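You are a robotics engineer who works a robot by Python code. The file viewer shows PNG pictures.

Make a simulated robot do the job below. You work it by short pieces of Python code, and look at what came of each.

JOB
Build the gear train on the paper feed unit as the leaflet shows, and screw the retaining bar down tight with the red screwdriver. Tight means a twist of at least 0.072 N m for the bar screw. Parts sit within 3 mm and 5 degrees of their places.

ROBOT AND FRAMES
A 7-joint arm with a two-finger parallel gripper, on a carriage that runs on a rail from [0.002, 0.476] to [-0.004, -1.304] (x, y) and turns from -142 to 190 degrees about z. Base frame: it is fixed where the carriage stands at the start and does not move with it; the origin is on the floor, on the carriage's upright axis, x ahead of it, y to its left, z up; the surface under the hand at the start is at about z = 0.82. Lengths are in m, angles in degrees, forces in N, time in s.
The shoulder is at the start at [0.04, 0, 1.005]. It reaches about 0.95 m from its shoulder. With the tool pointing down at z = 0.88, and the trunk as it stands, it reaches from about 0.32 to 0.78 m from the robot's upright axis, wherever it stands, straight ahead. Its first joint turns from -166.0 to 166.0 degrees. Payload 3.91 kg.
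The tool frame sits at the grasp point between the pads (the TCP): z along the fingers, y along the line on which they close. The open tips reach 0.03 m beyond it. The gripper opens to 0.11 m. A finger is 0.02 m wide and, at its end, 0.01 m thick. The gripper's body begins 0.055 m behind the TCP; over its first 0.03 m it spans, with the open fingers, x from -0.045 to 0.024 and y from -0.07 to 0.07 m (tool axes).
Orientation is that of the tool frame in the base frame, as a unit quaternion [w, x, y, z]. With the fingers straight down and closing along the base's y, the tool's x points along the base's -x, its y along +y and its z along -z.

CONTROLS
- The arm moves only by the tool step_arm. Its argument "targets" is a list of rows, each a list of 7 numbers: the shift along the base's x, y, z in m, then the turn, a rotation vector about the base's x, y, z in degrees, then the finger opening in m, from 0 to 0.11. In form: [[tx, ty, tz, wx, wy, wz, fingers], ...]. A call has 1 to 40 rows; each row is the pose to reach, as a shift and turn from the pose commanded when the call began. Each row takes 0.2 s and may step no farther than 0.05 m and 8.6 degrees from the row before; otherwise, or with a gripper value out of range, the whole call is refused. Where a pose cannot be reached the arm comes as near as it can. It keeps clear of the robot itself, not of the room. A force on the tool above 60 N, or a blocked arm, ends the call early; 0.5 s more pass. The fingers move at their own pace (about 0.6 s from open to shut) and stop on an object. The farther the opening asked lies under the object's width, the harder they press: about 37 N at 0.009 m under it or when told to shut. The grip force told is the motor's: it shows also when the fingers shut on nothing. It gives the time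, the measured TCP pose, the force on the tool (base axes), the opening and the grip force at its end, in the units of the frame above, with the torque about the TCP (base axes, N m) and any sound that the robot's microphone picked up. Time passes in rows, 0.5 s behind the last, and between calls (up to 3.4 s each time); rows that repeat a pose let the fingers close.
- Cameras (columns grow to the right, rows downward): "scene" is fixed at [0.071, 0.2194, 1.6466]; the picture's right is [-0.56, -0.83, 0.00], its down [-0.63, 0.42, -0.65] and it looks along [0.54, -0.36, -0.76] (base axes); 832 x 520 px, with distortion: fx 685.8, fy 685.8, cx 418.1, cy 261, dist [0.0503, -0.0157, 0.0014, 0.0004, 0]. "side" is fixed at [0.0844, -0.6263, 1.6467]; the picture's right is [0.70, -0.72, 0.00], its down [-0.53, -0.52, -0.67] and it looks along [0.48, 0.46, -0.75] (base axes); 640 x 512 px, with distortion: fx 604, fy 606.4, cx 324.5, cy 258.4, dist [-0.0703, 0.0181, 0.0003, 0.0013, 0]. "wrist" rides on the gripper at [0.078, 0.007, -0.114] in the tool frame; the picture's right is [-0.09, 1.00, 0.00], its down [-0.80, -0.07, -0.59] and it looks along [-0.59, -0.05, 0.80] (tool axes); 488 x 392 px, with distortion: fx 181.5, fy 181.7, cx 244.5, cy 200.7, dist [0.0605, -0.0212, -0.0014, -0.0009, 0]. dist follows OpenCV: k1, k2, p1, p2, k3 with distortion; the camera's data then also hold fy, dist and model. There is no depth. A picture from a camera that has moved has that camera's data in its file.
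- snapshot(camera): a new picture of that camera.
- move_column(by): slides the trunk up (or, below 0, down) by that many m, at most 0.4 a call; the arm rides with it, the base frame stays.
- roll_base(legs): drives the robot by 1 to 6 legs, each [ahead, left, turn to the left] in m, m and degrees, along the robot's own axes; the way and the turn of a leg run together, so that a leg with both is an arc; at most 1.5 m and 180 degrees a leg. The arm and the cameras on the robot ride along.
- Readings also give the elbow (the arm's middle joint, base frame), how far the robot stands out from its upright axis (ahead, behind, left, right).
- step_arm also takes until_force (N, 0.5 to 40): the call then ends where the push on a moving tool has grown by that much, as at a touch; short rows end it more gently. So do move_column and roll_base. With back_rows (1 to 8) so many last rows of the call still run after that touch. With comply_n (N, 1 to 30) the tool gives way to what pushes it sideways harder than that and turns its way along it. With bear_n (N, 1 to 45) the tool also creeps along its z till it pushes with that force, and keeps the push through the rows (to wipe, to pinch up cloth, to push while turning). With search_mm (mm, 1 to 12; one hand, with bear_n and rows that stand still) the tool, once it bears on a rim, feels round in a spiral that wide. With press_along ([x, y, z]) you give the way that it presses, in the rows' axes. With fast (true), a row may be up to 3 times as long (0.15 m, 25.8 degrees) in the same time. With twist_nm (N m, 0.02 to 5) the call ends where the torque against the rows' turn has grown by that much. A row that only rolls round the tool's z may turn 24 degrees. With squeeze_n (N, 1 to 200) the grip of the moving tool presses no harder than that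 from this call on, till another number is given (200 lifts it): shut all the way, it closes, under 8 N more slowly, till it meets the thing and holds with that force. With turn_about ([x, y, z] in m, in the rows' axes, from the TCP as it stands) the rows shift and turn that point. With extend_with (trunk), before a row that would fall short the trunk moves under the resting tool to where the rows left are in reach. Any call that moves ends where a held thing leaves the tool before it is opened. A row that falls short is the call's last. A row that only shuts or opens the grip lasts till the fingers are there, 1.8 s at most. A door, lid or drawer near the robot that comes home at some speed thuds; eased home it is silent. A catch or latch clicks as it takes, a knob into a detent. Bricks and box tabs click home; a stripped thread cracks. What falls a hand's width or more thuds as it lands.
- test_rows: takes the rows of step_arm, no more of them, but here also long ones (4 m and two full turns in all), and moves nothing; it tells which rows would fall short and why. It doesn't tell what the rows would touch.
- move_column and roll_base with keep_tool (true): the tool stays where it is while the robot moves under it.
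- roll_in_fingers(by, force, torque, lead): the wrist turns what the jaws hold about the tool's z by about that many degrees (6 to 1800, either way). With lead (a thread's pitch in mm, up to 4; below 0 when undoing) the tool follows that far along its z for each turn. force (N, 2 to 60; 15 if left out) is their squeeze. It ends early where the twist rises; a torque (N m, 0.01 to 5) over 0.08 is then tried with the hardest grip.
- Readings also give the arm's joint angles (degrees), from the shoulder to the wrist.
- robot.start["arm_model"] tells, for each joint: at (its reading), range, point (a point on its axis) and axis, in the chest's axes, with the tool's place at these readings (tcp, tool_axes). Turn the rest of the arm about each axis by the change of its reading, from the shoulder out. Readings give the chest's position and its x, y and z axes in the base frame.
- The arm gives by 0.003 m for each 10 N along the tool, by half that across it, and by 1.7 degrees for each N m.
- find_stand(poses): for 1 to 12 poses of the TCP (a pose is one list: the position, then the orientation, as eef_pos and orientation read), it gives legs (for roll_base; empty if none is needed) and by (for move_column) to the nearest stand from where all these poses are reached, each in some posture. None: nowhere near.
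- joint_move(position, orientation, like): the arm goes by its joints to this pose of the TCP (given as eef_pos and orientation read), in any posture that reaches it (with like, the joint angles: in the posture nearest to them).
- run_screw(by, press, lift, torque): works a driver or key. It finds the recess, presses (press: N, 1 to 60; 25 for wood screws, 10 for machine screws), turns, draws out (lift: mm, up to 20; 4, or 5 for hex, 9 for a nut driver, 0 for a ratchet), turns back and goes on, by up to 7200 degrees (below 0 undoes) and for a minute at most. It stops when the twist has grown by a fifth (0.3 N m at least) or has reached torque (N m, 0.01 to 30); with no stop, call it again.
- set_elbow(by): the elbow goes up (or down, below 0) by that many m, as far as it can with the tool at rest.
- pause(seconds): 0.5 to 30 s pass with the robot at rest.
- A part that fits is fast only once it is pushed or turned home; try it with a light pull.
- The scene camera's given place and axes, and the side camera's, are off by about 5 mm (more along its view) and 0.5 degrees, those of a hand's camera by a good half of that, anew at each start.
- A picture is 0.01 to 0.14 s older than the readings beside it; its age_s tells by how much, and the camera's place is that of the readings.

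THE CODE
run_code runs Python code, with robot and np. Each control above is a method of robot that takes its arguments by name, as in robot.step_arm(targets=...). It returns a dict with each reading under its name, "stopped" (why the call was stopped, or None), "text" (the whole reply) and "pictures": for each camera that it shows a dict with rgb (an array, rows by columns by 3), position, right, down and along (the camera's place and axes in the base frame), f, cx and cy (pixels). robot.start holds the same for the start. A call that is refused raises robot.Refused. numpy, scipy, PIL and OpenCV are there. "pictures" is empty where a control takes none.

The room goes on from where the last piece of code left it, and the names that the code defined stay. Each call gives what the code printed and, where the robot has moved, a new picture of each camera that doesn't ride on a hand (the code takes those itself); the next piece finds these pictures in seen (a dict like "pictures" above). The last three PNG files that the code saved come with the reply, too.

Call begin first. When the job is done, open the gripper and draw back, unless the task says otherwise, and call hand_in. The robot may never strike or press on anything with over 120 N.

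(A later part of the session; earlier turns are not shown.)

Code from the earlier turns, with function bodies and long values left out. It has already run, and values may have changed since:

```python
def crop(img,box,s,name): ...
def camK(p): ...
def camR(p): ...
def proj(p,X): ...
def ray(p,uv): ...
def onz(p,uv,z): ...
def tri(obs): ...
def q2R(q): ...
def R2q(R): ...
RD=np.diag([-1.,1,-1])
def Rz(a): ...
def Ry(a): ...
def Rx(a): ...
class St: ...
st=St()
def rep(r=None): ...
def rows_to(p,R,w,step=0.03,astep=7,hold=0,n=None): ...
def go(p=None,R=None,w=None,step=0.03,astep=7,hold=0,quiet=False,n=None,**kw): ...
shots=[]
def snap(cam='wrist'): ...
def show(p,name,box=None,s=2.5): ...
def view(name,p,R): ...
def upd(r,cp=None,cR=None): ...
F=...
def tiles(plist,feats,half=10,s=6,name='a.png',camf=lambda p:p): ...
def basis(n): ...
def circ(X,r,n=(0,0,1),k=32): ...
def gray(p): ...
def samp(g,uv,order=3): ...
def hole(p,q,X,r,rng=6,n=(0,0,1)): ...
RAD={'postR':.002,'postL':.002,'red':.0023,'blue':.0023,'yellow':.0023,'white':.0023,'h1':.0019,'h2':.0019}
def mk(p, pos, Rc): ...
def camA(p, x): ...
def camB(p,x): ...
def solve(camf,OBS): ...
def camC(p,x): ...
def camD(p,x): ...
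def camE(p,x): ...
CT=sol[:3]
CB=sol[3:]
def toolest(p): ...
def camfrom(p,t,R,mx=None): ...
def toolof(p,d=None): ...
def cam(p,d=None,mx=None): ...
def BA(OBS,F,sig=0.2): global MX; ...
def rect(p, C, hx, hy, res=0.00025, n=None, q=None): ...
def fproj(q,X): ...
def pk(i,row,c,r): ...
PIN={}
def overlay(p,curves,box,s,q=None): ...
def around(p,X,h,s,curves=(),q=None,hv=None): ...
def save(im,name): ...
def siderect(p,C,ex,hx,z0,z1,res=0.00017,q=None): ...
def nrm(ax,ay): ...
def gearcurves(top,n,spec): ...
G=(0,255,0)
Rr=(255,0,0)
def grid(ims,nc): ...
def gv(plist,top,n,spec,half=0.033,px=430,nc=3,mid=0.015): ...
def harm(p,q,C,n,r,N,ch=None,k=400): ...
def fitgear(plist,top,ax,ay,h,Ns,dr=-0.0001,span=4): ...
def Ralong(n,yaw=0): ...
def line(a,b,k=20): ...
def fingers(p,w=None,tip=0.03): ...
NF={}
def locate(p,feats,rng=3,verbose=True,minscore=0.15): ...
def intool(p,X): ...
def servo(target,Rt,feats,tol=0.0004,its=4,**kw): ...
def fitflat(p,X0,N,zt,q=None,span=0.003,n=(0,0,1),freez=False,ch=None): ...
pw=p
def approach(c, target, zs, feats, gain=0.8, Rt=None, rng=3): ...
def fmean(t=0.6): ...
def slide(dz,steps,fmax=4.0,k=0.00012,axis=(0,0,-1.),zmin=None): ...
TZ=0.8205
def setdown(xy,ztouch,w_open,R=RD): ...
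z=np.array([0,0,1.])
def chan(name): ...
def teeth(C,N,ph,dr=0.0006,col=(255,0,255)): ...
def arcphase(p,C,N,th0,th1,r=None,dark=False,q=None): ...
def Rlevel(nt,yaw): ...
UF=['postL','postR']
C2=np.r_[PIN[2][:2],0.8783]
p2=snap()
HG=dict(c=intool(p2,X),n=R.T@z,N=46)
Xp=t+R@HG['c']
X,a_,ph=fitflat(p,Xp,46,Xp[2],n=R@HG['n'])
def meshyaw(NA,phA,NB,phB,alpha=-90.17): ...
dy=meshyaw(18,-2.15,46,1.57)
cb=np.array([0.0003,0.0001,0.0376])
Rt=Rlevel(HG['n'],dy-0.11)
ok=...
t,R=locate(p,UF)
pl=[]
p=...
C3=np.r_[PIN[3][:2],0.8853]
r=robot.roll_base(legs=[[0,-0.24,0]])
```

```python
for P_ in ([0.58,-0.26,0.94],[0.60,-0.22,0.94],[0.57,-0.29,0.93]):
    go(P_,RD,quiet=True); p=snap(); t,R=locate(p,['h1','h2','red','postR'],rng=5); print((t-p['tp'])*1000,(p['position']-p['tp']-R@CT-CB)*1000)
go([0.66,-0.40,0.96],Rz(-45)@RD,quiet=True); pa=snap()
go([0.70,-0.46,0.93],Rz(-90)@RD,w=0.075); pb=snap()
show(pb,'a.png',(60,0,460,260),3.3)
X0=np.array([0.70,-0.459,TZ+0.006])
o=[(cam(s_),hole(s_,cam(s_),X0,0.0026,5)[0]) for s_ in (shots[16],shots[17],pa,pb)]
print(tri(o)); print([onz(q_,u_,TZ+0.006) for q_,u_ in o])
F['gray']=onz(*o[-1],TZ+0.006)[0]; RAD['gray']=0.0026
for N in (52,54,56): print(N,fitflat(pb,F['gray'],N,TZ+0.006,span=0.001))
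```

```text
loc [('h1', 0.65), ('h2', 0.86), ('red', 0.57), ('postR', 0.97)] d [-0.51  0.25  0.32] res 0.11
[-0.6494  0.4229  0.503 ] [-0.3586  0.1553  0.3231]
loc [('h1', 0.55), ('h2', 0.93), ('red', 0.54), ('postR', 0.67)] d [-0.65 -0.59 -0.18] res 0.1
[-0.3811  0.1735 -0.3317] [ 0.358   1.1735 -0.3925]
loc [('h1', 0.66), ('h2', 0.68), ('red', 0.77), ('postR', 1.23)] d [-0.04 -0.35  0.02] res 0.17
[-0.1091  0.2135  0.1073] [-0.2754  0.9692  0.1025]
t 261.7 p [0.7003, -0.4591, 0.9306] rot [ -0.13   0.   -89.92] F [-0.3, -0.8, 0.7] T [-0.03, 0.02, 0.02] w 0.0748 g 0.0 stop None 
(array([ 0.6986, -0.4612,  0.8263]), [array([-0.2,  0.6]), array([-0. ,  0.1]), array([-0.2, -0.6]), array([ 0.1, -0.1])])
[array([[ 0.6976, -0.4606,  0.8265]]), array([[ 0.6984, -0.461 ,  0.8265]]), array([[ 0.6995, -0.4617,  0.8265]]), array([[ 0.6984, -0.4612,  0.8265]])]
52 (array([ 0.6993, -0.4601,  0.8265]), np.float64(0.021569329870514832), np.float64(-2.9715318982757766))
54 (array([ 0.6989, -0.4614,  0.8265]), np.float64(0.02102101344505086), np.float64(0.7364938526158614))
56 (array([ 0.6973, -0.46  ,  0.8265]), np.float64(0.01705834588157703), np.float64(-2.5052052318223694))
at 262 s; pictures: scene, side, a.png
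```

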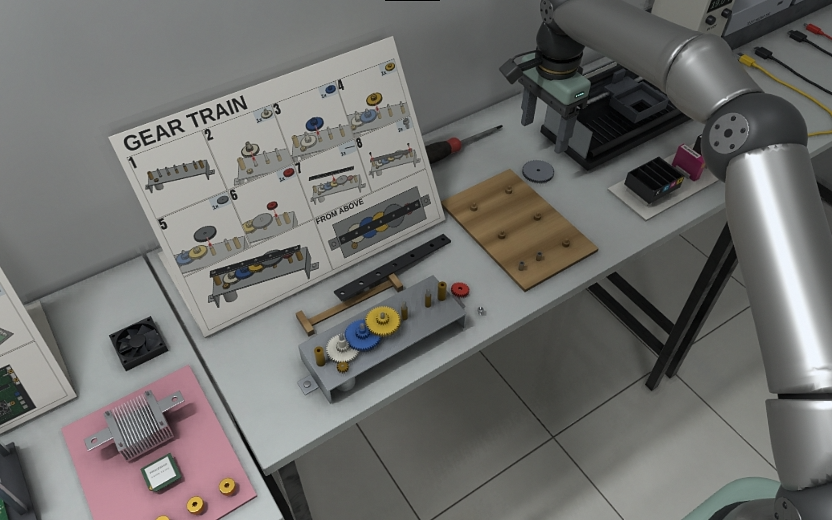

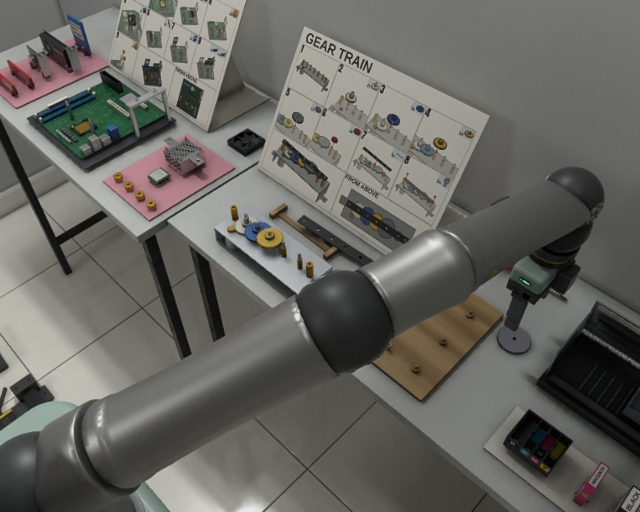

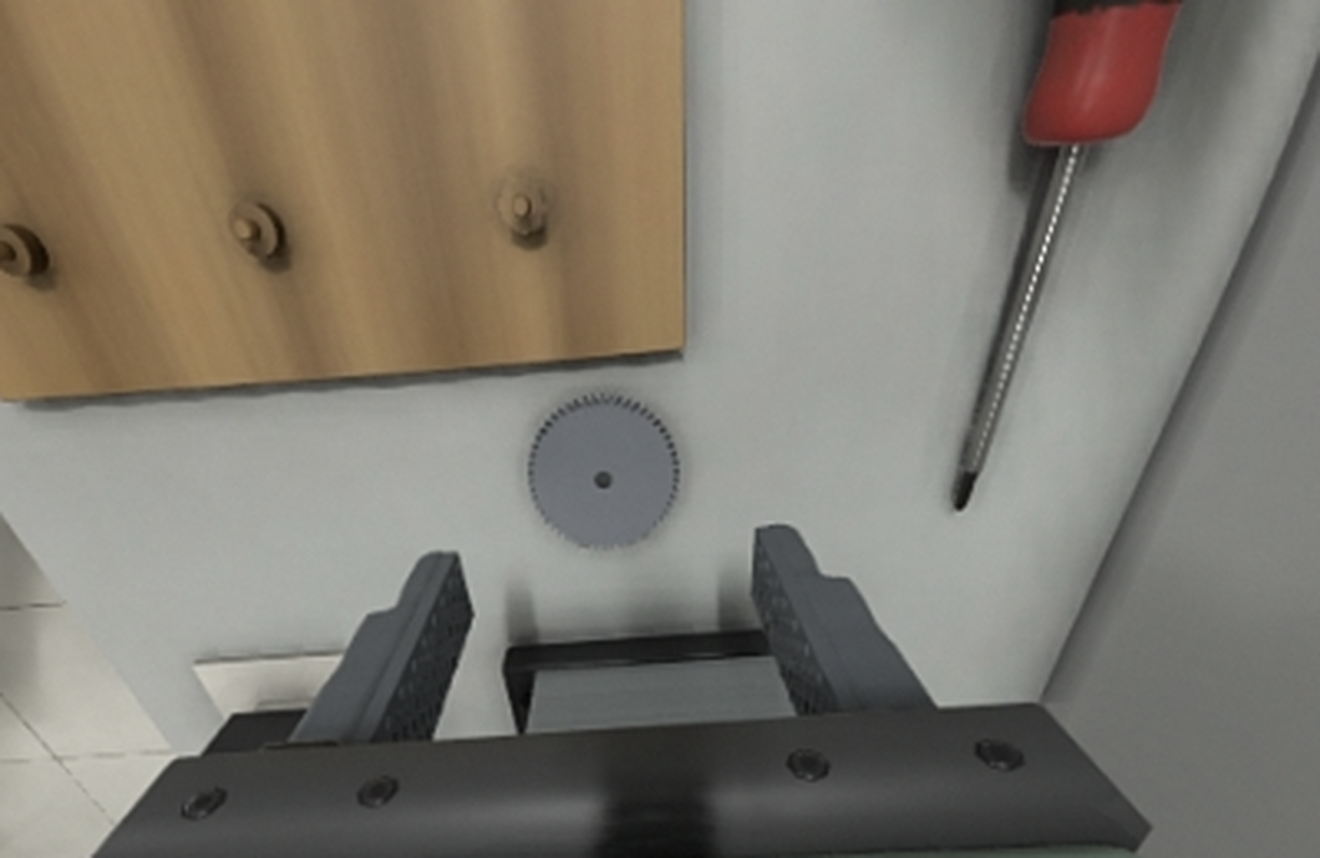

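```python
Rg=Rz(-90)@RD
go(np.r_[F['gray'][:2],0.885],Rg,w=0.068)
p=approach(np.zeros(3),F['gray'],[0.872,0.864,0.858,0.855],['gray'],Rt=Rg,gain=0.6)
r=go(st.cp+[0,0,-0.008],step=0.001,until_force=3)
p=snap(); t,R=locate(p,['gray']); print(t,intool(p,F['gray'])*1000, fmean())
save(overlay(p,fingers(p)+gearcurves(F['gray'],z,[(0,0.0027,G),(0.0,0.028,Rr)]),(170,100,320,230),8),'a.png')
```

```text
t 263.2 p [0.6982, -0.4602, 0.8857] rot [  0.    -0.13 -89.92] F [0.0, -0.3, -0.3] T [-0.02, 0.0, 0.01] w 0.0678 g 0.0 stop None 
 at z 0.8855 err [ 0.66 -1.61] rot err [-0.01  0.03 -0.09] F [0.0, -0.3, -0.3]
 at z 0.8719 err [-0.18 -1.06] rot err [-0.01 -0.01 -0.14] F [0.8, 0.0, 0.4]
 at z 0.8637 err [-0.81 -0.14] rot err [ 0.    0.07 -0.11] F [-0.1, -0.2, 0.3]
 at z 0.8583 err [0.75 0.27] rot err [ 0.03  0.11 -0.12] F [-0.3, 0.4, -0.3]
 at z 0.8544 err [-0.   -0.56] rot err [0.02 0.07 0.44] F [0.5, -0.2, 0.4]
t 268.2 p [0.6997, -0.4627, 0.8499] rot [ -0.    -0.13 -90.49] F [0.6, 0.7, 0.6] T [0.01, 0.04, 0.01] w 0.0677 g 0.0 stop stopped in row 7: the force on the tool changed by as much as was asked; the commanded pose now lies on the row's line, as far along as the tool got 
loc [('gray', 0.44)] d [-0.66  0.79 -0.39] res 0.06
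[ 0.6995 -0.4617  0.8496] [ 0.4772 -1.0644 23.0629] [-0.2  1.3  0.6]
at 269 s; pictures: scene, side, a.png
```

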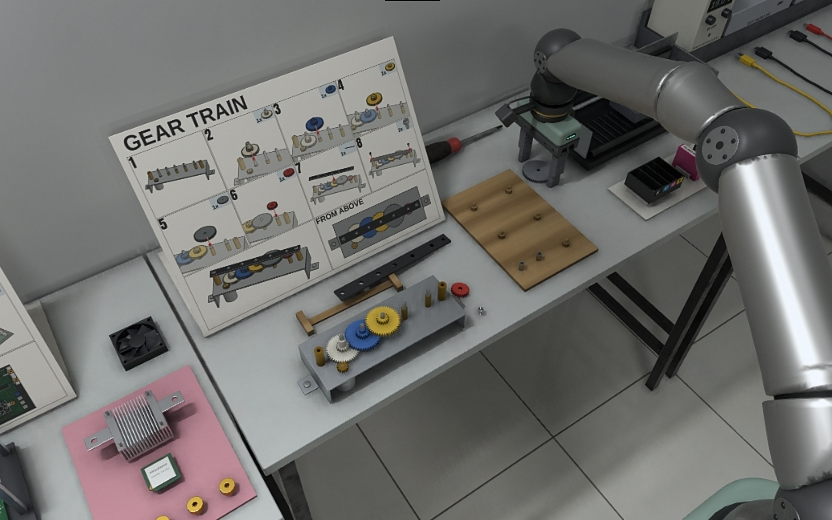

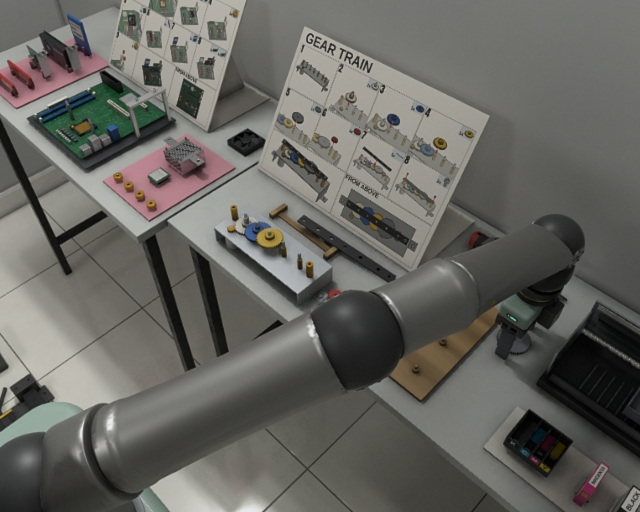

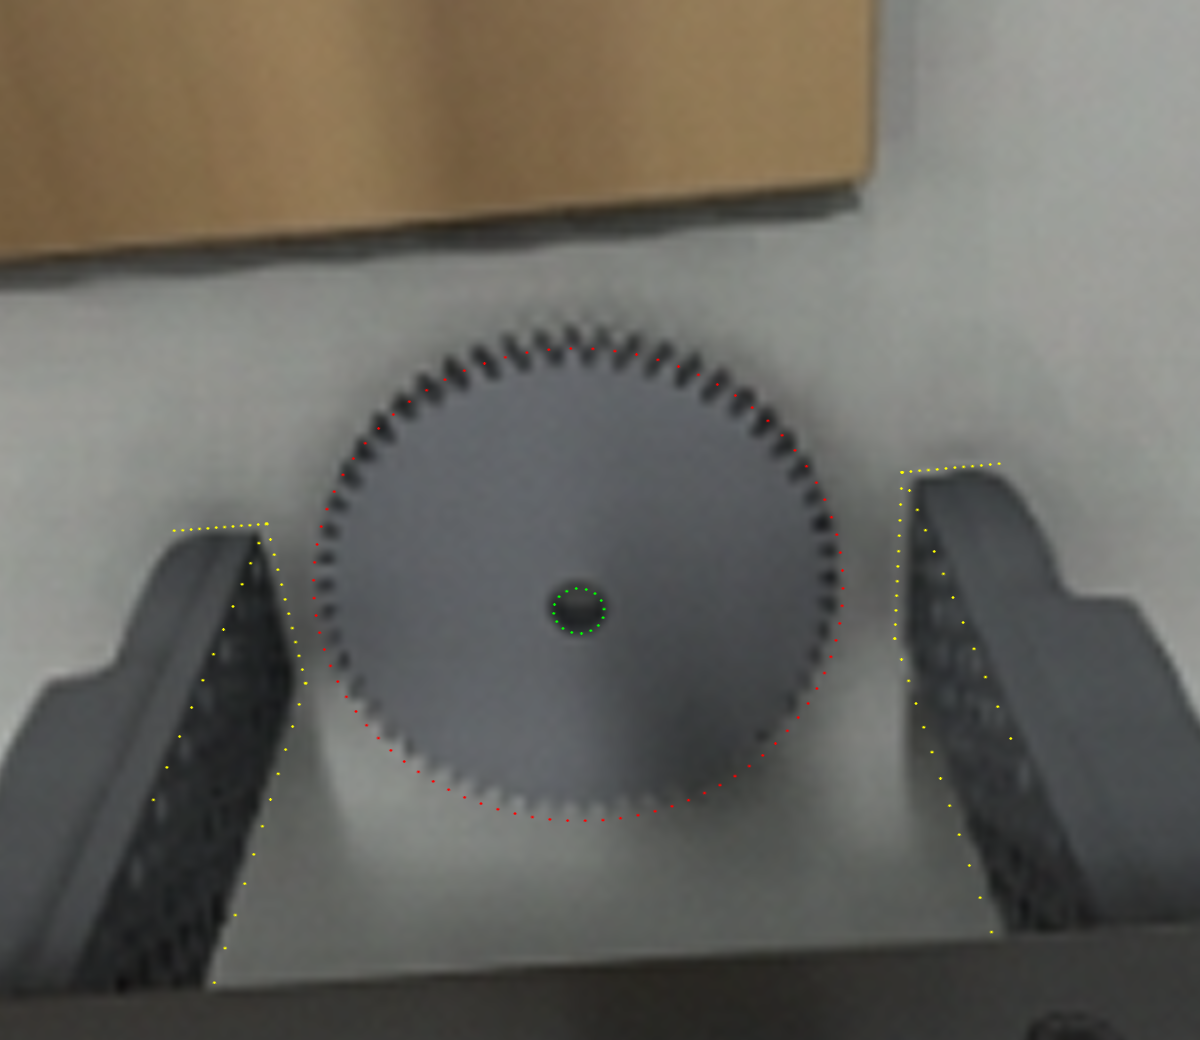

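```python
go(st.cp+[0,0,0.0012],quiet=True)
p=snap(); t,R=locate(p,['gray']); print(t)
go(w=0.0,hold=4,squeeze_n=18)
p=snap(); p['d']=shots[-2]['d']; t,R=toolof(p); q=cam(p)
uv,s=hole(p,q,F['gray'],0.0026,4); X=onz(q,uv,TZ+0.006)[0]; print(intool(p,X)*1000,s)
HG=dict(c=intool(p,X),n=R.T@z,N=54); print(HG, intool(p,fitflat(p,X,54,TZ+0.006,span=0.001)[0])*1000)
go(st.cp+[0,0,0.03],step=0.01); go([0.66,-0.42,0.96],quiet=True); go([0.58,-0.22,0.97],RD,quiet=True); go([0.545,-0.0796,0.955],Rz(80)@RD)
p=snap(); t,R=locate(p,['postR']); print(t)
Xp=t+R@HG['c']; q=cam(p); uv,s=hole(p,q,Xp,0.0026,3); print('hole',intool(p,onz(q,uv,Xp[2])[0])*1000,s)
X,a_,ph=fitflat(p,Xp,54,Xp[2],n=R@HG['n'],span=0.001); print('inhand',intool(p,X)*1000,HG['c']*1000,a_,ph)
save(overlay(p,[teeth(X,54,ph,0.001),(circ(X,0.0027),G)],(195,125,295,215),13),'a.png')
show(p,'b.png',(60,0,460,260),3.3); pG=p
```

```text
loc [('gray', 0.45)] d [-0.21  0.06 -0.02] res 0.02
[ 0.6995 -0.4614  0.8512]
t 271.2 p [0.6999, -0.461, 0.8509] rot [ -0.    -0.13 -90.49] F [-0.1, -0.1, -0.1] T [0.02, -0.01, 0.02] w 0.0515 g 17.8 stop None 
[-0.6066  0.1618 24.6895] 0.4193651831770639
{'c': array([-0.0006,  0.0002,  0.0247]), 'n': array([ 0.0004,  0.0018, -1.    ]), 'N': 54} [-0.1353  0.7722 24.6908]
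t 272.6 p [0.6983, -0.4624, 0.8797] rot [ -0.    -0.13 -90.49] F [0.8, -0.7, 0.4] T [0.03, 0.02, 0.03] w 0.0515 g 18.4 stop None 
t 279.8 p [0.545, -0.0785, 0.953] rot [-0.25  0.25 80.02] F [-0.2, 0.2, 0.0] T [0.0, 0.04, 0.0] w 0.0515 g 18.3 stop None 
loc [('postR', 0.32)] d [0.   0.66 0.02] res 0.04
[ 0.5452 -0.0776  0.9532]
hole [-1.413   0.0252 24.6856] 0.8079013494034185
inhand [-0.2955 -0.0243 24.6912] [-0.6066  0.1618 24.6895] 0.04985425375332672 -1.3469338524756662
at 280 s; pictures: scene, side, a.png, b.png
```

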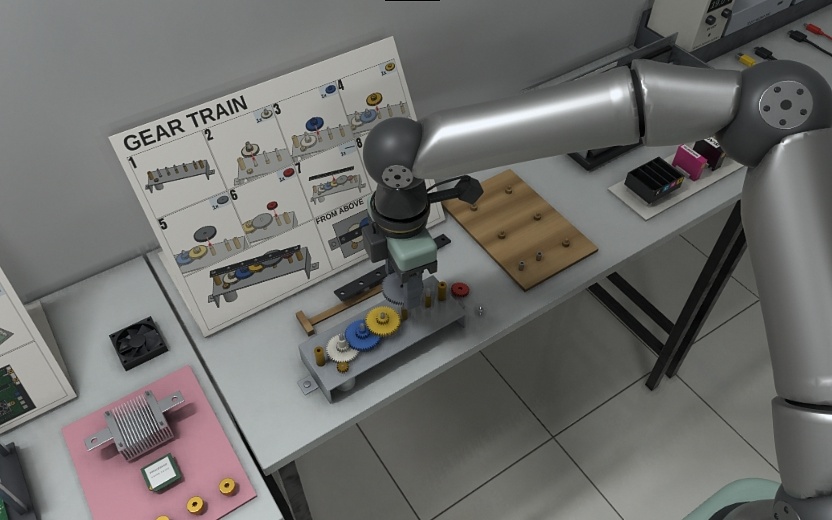

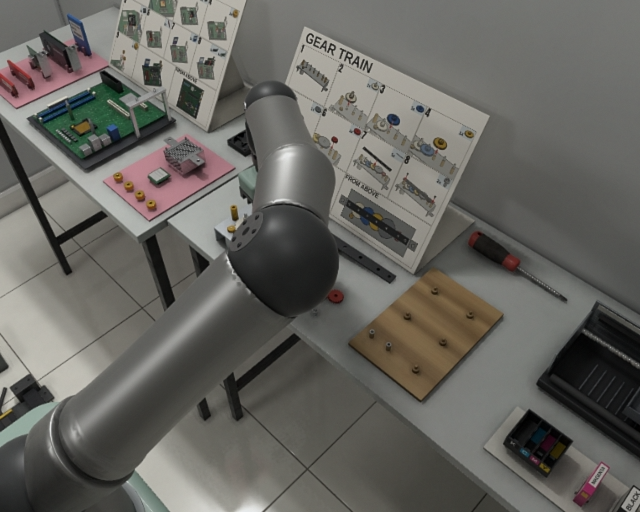

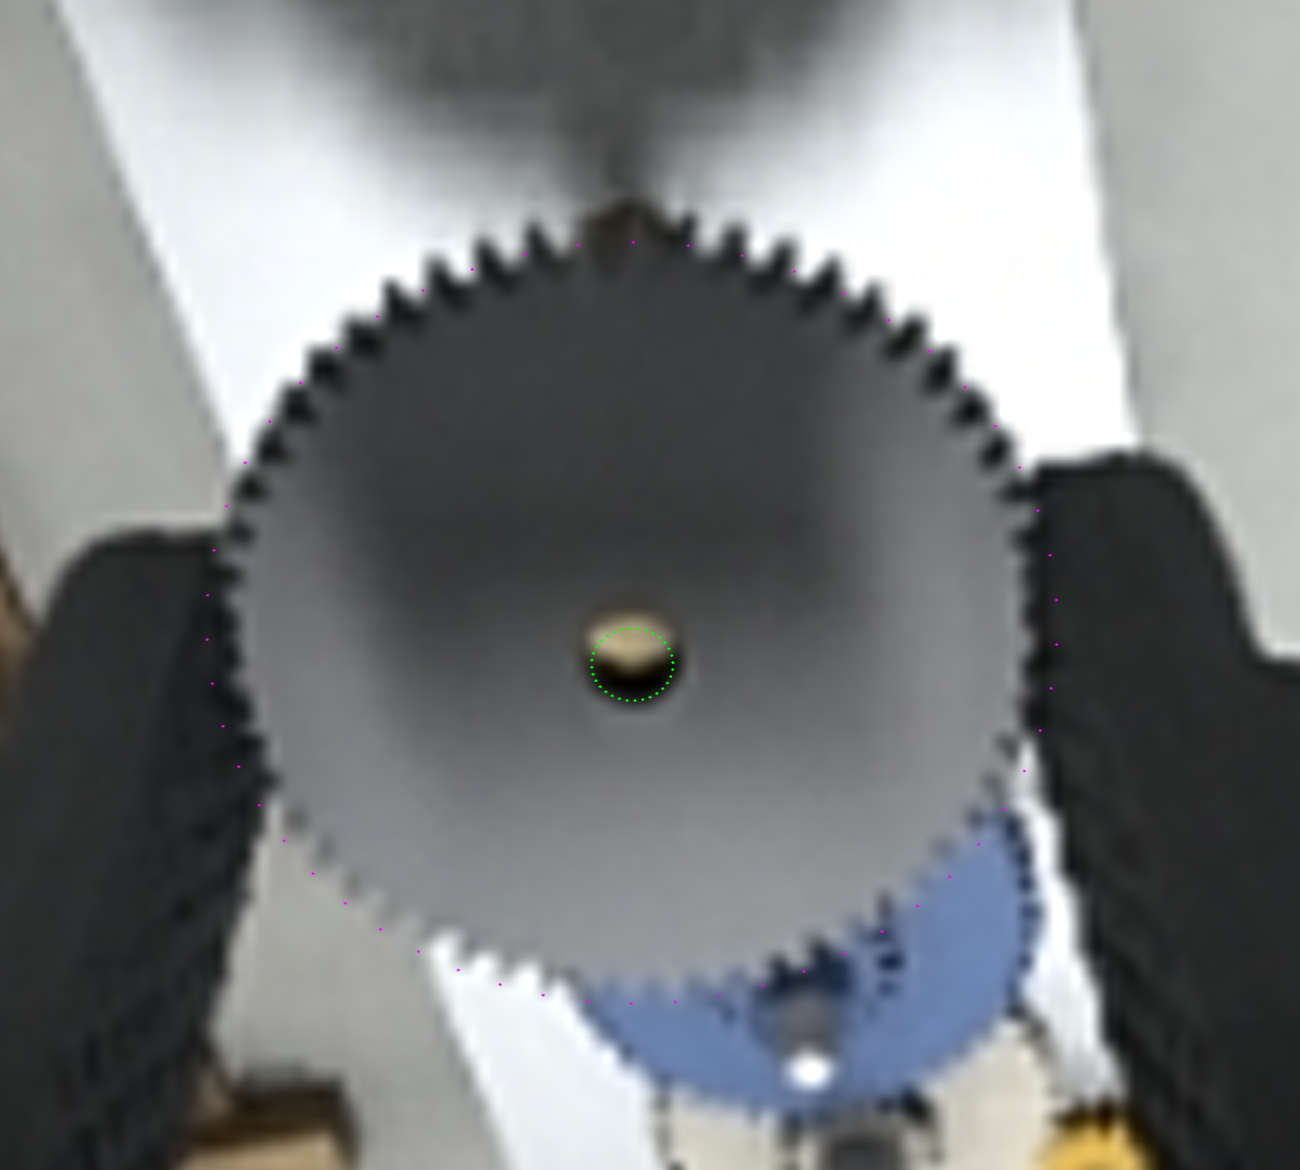

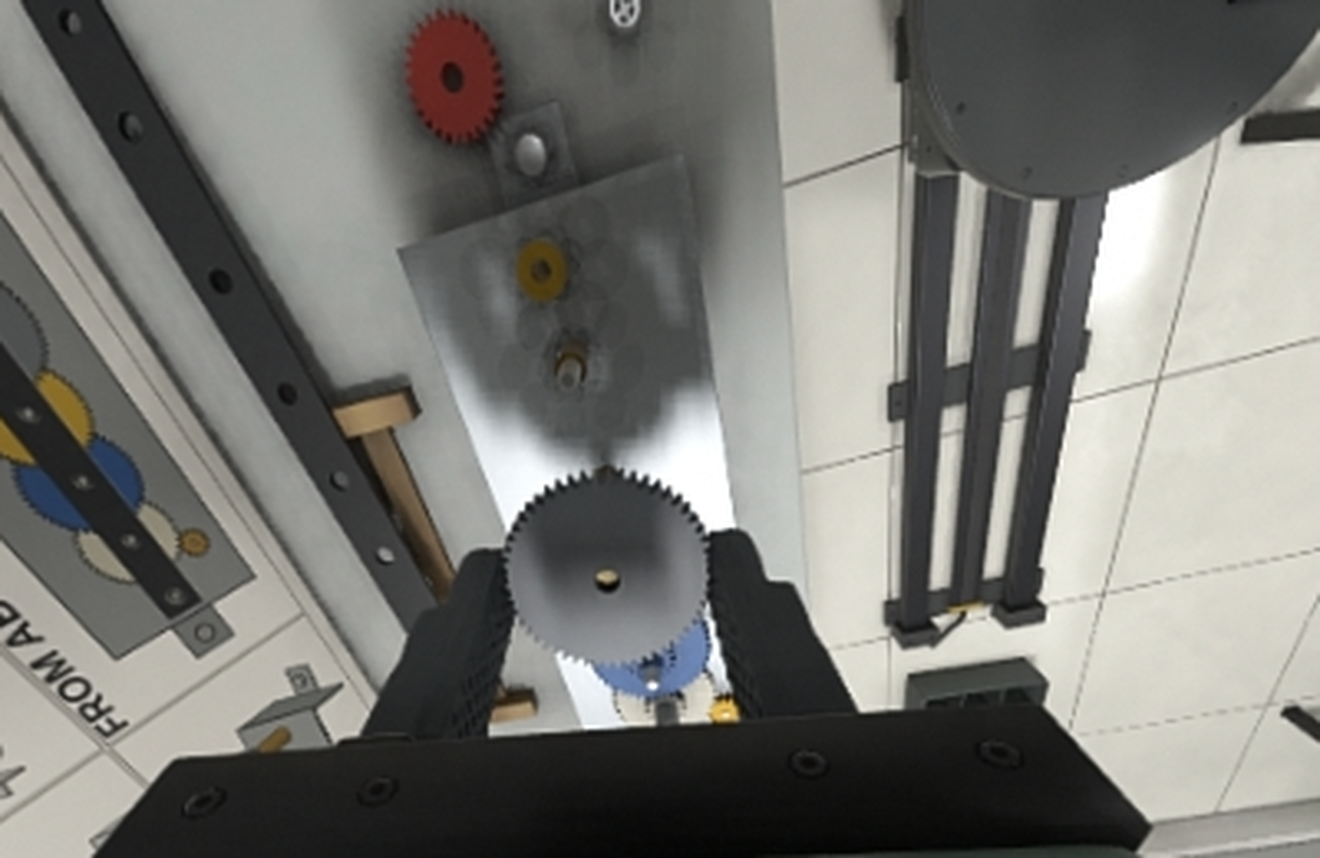

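```python
def yawof(R): v=R[:,1]; return np.degrees(np.arctan2(-v[0],v[1]))
y0=yawof(toolof(pG)[1]); dy=meshyaw(16,1.7,54,-1.35); yaw=y0+dy-4*360/54; print(y0,dy,yaw)
cb=np.array([-0.0002,0.0,0.0307]); Rt=Rlevel(HG['n'],yaw)
go([0.545,-0.0796,0.944],Rt,quiet=True)
p=snap(); locate(p,['postR','red']); show(p,'b.png',(60,0,460,260),3.3)
p=approach(cb,PIN[4],[0.908,0.904,0.901,0.8985,0.8965,0.895],['postR'],Rt=Rt,gain=0.6)
ok=slide(0.001,7)
if ok: ok=slide(0.001,12,fmax=2.5)
p=snap(); t,R=locate(p,['postR']); print(t+R@cb)
save(overlay(p,[],(140,60,360,230),5.5),'a.png')
```

```text
80.06528116467553 0.15099116351071848 53.54960566151958
loc [('postR', 0.37), ('red', 0.52)] d [-0.22 -0.74 -0.11] res 0.07
 at z 0.9133 err [ 0.61 -0.67] rot err [ 0.19  0.19 -0.29] F [0.1, 0.5, 0.4]
 at z 0.9085 err [ 0.25 -1.2 ] rot err [0.15 0.16 0.03] F [-0.1, 0.2, -0.1]
 at z 0.9048 err [ 0.14 -0.73] rot err [-0.11 -0.37  0.11] F [-0.2, 0.8, 0.4]
 at z 0.8994 err [-0.49  0.1 ] rot err [ 0.05  0.06 -0.24] F [-0.7, 0.3, -0.3]
 at z 0.8998 err [-0.48  0.08] rot err [-0.01  0.03 -0.23] F [-0.8, 0.4, 0.1]
 at z 0.8951 err [-0.41 -0.18] rot err [0.08 0.13 0.25] F [0.4, -0.9, 0.1]
 at z 0.8949 err [ 0.38 -0.6 ] rot err [0.09 0.13 0.22] F [0.1, 0.9, 0.0]
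  z 0.9253 cz 0.9262 F [ 0.3 -0.8  0. ] T [0.0, -0.01, 0.01]
  z 0.9253 cz 0.9252 F [ 0.6  0.2 -0.7] T [0.01, 0.01, -0.04]
  z 0.9254 cz 0.9242 F [-0.1  0.3 -0.1] T [-0.04, 0.0, 0.01]
  z 0.9242 cz 0.9232 F [ 0.5 -0.3  0.1] T [-0.02, -0.03, 0.03]
  z 0.9223 cz 0.9222 F [-0.4  0.9 -0.8] T [0.03, 0.02, 0.0]
  z 0.9207 cz 0.9212 F [ 1.3 -0.1 -0.4] T [-0.01, -0.09, 0.06]
  z 0.9206 cz 0.9202 F [-0.3  0.1 -0.2] T [0.03, 0.0, 0.01]
  z 0.9202 cz 0.9192 F [-1.5  1.   0.2]
  z 0.9202 cz 0.9192 F [-1.5  0.9  0.4] T [-0.01, 0.04, -0.01]
  z 0.9180 cz 0.9182 F [-0.6  0.6 -0.1] T [0.02, 0.03, -0.04]
  z 0.9173 cz 0.9172 F [-0.6  0.8 -0.3] T [0.03, 0.0, -0.01]
  z 0.9166 cz 0.9162 F [ 1.7  3.3 -0.4] T [0.05, -0.01, 0.02]
  z 0.9153 cz 0.9152 F [ 3.  -1.   0.7] T [-0.01, -0.05, 0.0]
  z 0.9138 cz 0.9142 F [ 0.6 -0.3 -0.2] T [0.0, 0.01, -0.04]
  z 0.9143 cz 0.9132 F [ 0.1 -1.2 -0.5] T [-0.07, 0.04, -0.01]
  z 0.9143 cz 0.9122 F [-2.8 -1.8  0.1] T [-0.06, 0.06, -0.01]
  z 0.9104 cz 0.9112 F [-0.1 -1.3  0.6] T [0.0, -0.02, -0.02]
  z 0.9104 cz 0.9102 F [0.  0.1 0.5] T [-0.03, 0.0, 0.01]
  z 0.9099 cz 0.9092 F [0.8 0.6 1.2] T [0.0, -0.01, 0.0]
  z 0.9099 cz 0.9082 F [-0.7 -1.3  5.2] T [0.01, 0.05, 0.0]
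loc [('postR', 0.44)] d [ 0.28 -0.01  0.1 ] res 0.01
[ 0.5447 -0.0793  0.8793]
at 308 s; pictures: scene, side, b.png, a.png
```

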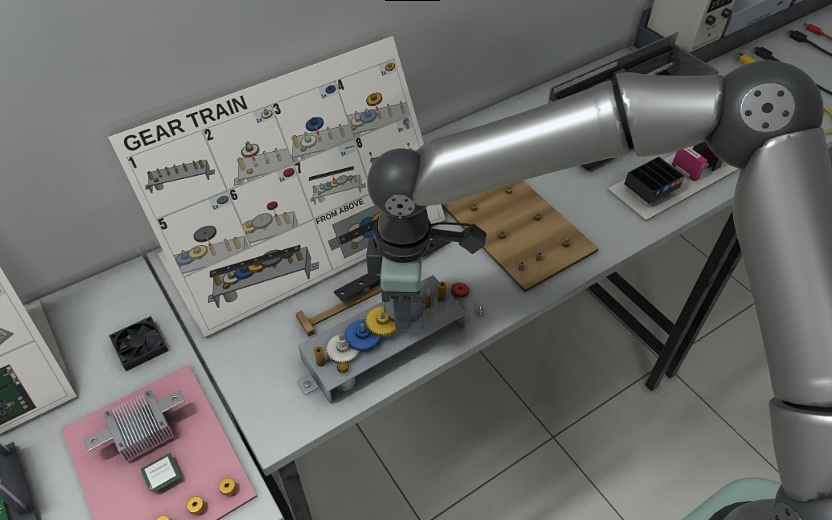

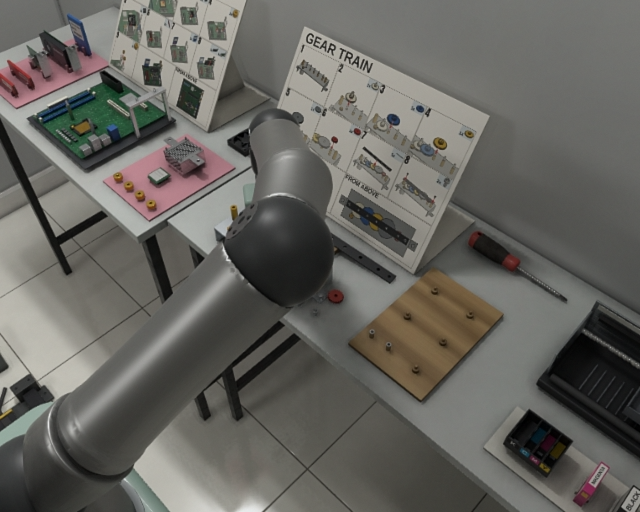

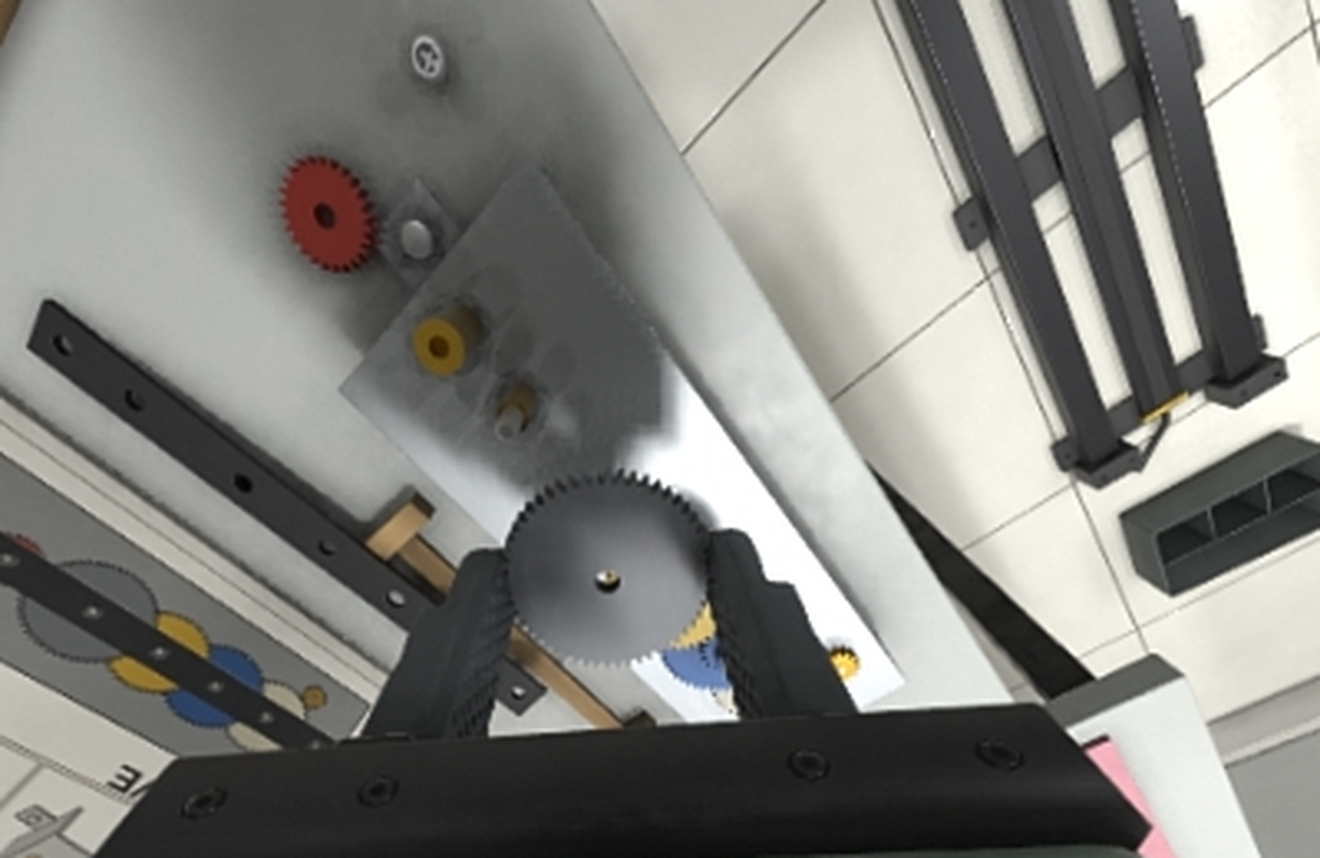

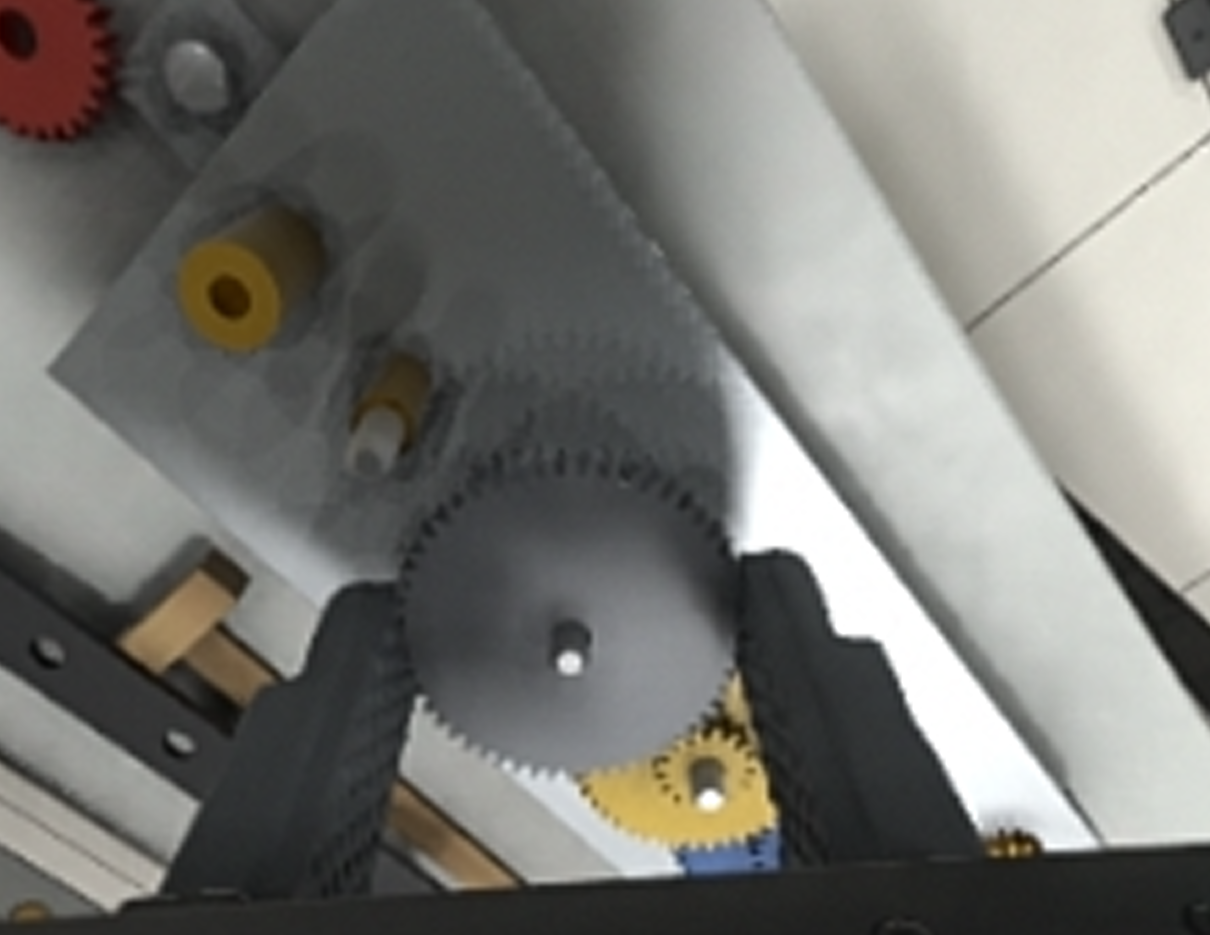

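```python
go(st.cp+[0,0,0.0013],quiet=True)
go(w=0.063,hold=2)
go(st.cp+[0,0,0.045],step=0.015,quiet=True)
pl=[]
for P_,R_ in [([0.595,-0.085,0.94],RD),([0.515,-0.07,0.925],Ry(-45)@RD),([0.58,-0.2,0.94],RD)]:
    go(P_,R_,w=0.11,quiet=True); p=snap(); locate(p,UF); pl.append(p)
save(np.vstack([siderect(pl[1],[0.545,-0.05],[0,-1,0],0.11,0.84,0.9,0.00017)]),'b.png')
C4=np.r_[PIN[4][:2],0.8853]
print(fitflat(pl[0],C4,54,0.8853,span=0.001),arcphase(pl[0],C4,54,-25,25,dark=True),arcphase(pl[0],C4,54,-120,-60,dark=True))
ph4=np.angle(harm(pl[0],cam(pl[0]),C4,z,0.0269,54))
save(around(pl[0],C4,45,12,[teeth(C4,54,ph4,0.001)]),'c.png')
redv=[s_ for s_ in shots if s_['cam']=='wrist' and 'd' in s_ and s_['id'] in (1,2,5,6,10,11,13,18,pw['id'],pl[2]['id'])]
best=fitgear(redv,F['red'],0,0,0.0,[26],span=8); print(best)
save(np.hstack([rect(s_,[0.545,-0.19,0.8225],0.045,0.035,0.00016) for s_ in (pl[2],pw,shots[10])]),'a.png')
```

```text
t 309.4 p [0.5456, -0.08, 0.9091] rot [ 0.12  0.   53.23] F [0.6, -0.4, -0.4] T [0.04, -0.01, 0.01] w 0.0635 g 0.1 stop None 
loc [('postL', 1.21), ('postR', 0.64)] d [-0.25 -0.28  0.19] res 0.03
loc [('postL', 0.4), ('postR', 0.37)] d [-0.18  0.27  0.18] res 0.02
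loc [('postR', 1.09)] d [-0.92  0.71 -0.01] res 0.06
(array([ 0.5452, -0.08  ,  0.8853]), np.float64(0.048689395734976784), np.float64(-0.7054454994057641)) (np.float64(0.6), np.float64(0.8369184562554488)) (np.float64(22.0), np.float64(1.5923720563868617))
[(np.float64(0.0222), 26, array([ 0.56, -8.27, -0.17]))]
at 316 s; pictures: scene, side, b.png, c.png, a.png
```

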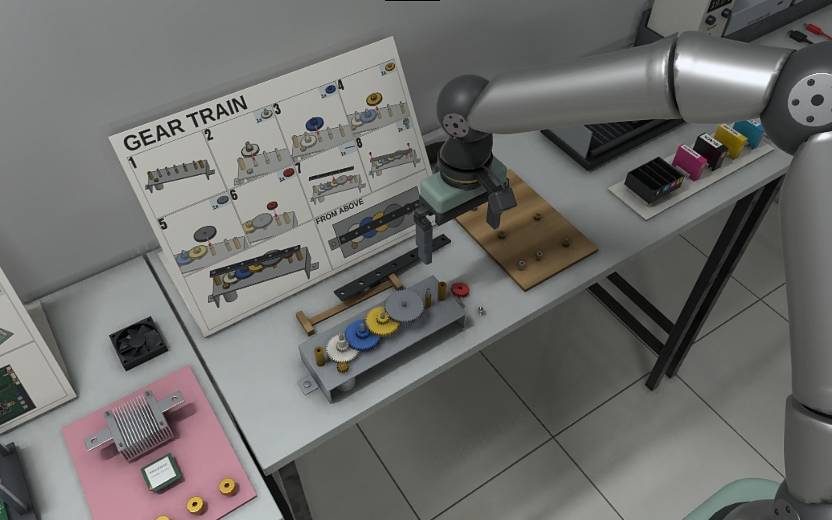

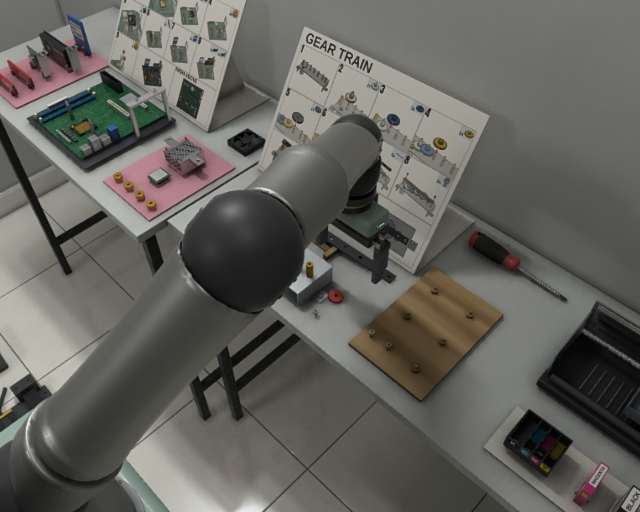

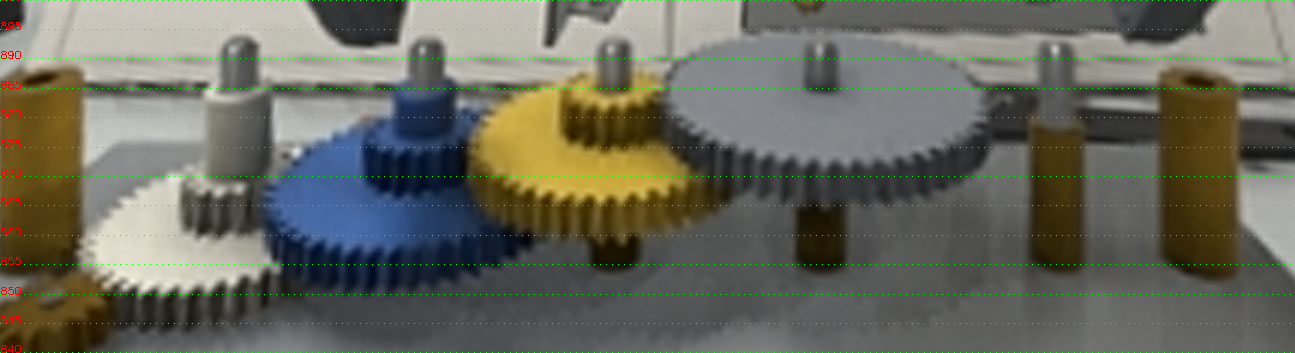

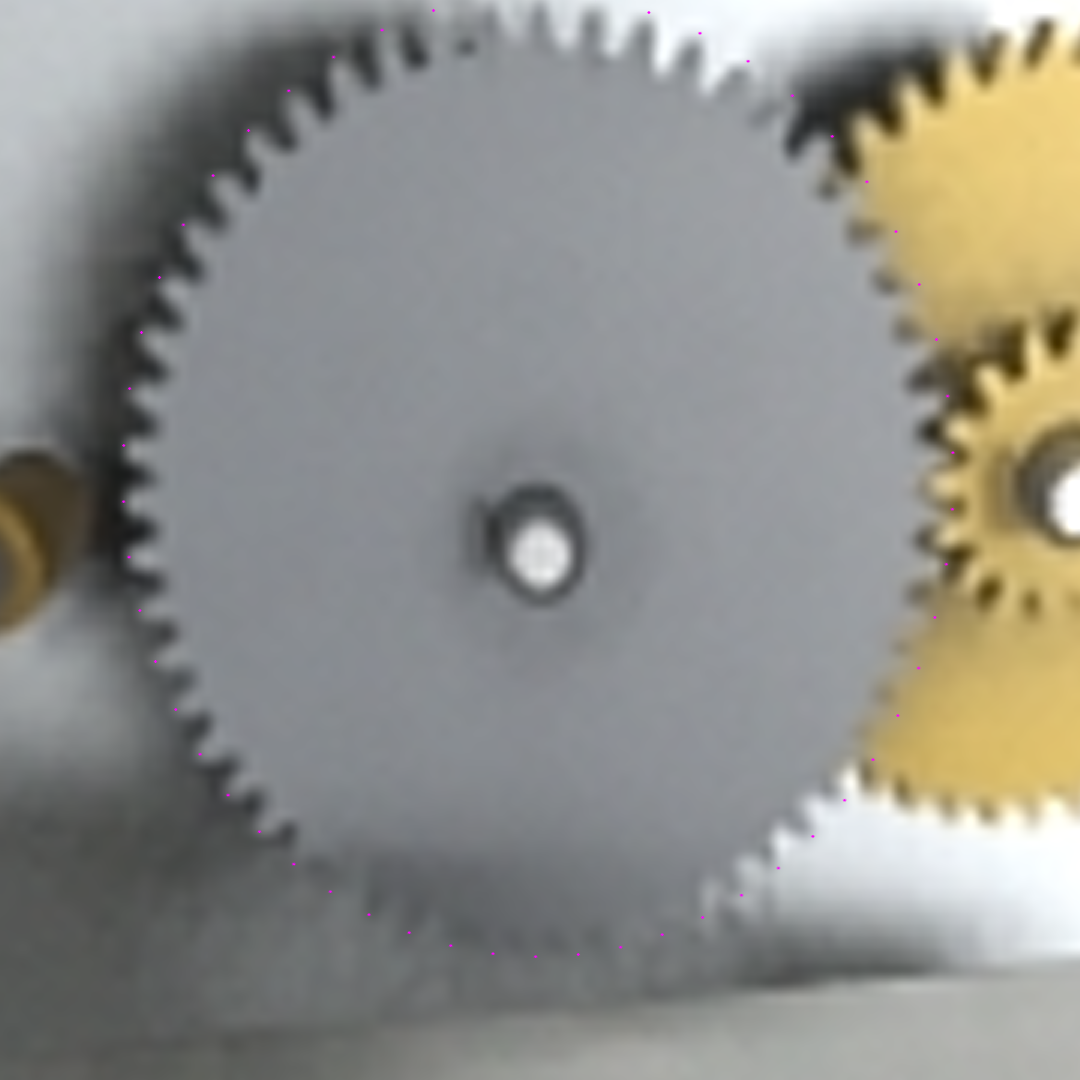

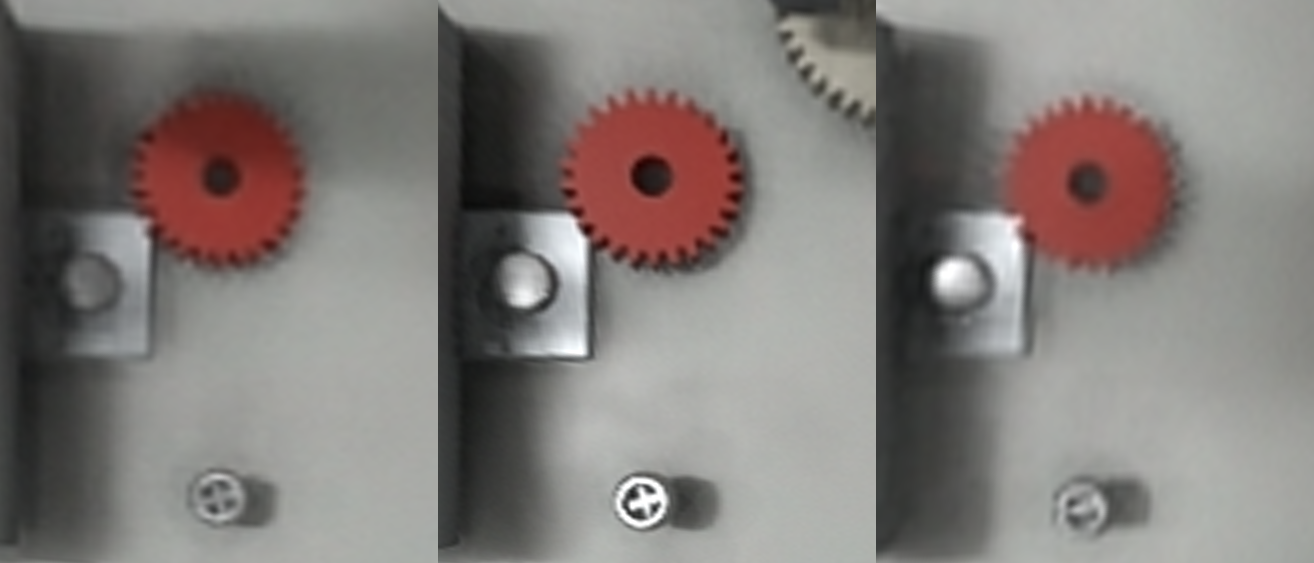

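```python
n=nrm(1.5,-5.5); NF['red']=n; RAD['red']=0.0027; Rr_=Ralong(n,110)
go(F['red']+n*0.12,Rr_,w=0.038,hold=2)
go(F['red']+n*0.06,Rr_,hold=1)
p=approach(np.array([0,0,0.0245]),F['red'],[0.850,0.842,0.836,0.832],['red','postR'],Rt=Rr_,gain=0.6)
t,R=toolof(p); e=F['red']-(t+R@np.array([0,0,0.0252])); e[:2]*=0.5
r=go(st.cp+e,step=0.001,until_force=2.5)
p=snap(); t,R=locate(p,['red']); print(t,intool(p,F['red'])*1000)
save(overlay(p,fingers(p)+gearcurves(F['red'],n,[(0,0.0027,G),(0.0,0.014,Rr)]),(170,100,320,230),8),'a.png')
```

```text
t 320.0 p [0.5635, -0.2004, 0.9474] rot [  4.7   -4.3  110.04] F [-0.1, -0.5, -0.7] T [0.01, 0.02, -0.01] w 0.0382 g 0.0 stop None 
t 320.9 p [0.561, -0.195, 0.8871] rot [  4.7   -4.3  110.04] F [-0.9, -0.8, -0.1] T [0.03, -0.03, 0.01] w 0.0382 g 0.1 stop None 
 at z 0.8628 err [-0.21  2.61] rot err [ 0.14  0.29 -0.17] F [-0.9, -0.8, -0.1]
 at z 0.8504 err [-0.47  0.21] rot err [-0.22 -0.12 -0.13] F [0.2, -0.7, 0.2]
 at z 0.8419 err [-0.36  1.13] rot err [-0.07 -0.1  -0.13] F [-0.5, -0.6, 0.0]
 at z 0.8350 err [-0.11 -0.76] rot err [ 0.09  0.5  -0.33] F [0.7, 0.0, 0.0]
 at z 0.8333 err [-0.36  0.62] rot err [-0.03 -0.1   0.32] F [0.5, -0.3, -0.1]
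t 325.3 p [0.5608, -0.1941, 0.8544] rot [  5.23  -4.29 109.46] F [0.6, 0.3, 0.1] T [-0.01, 0.02, -0.03] w 0.0382 g 0.2 stop None 
loc [('red', 1.22)] d [ 0.05 -0.71 -0.48] res 0.07
[ 0.5604 -0.1942  0.8541] [-1.0481 -1.0515 26.5604]
at 325 s; pictures: scene, side, a.png
```

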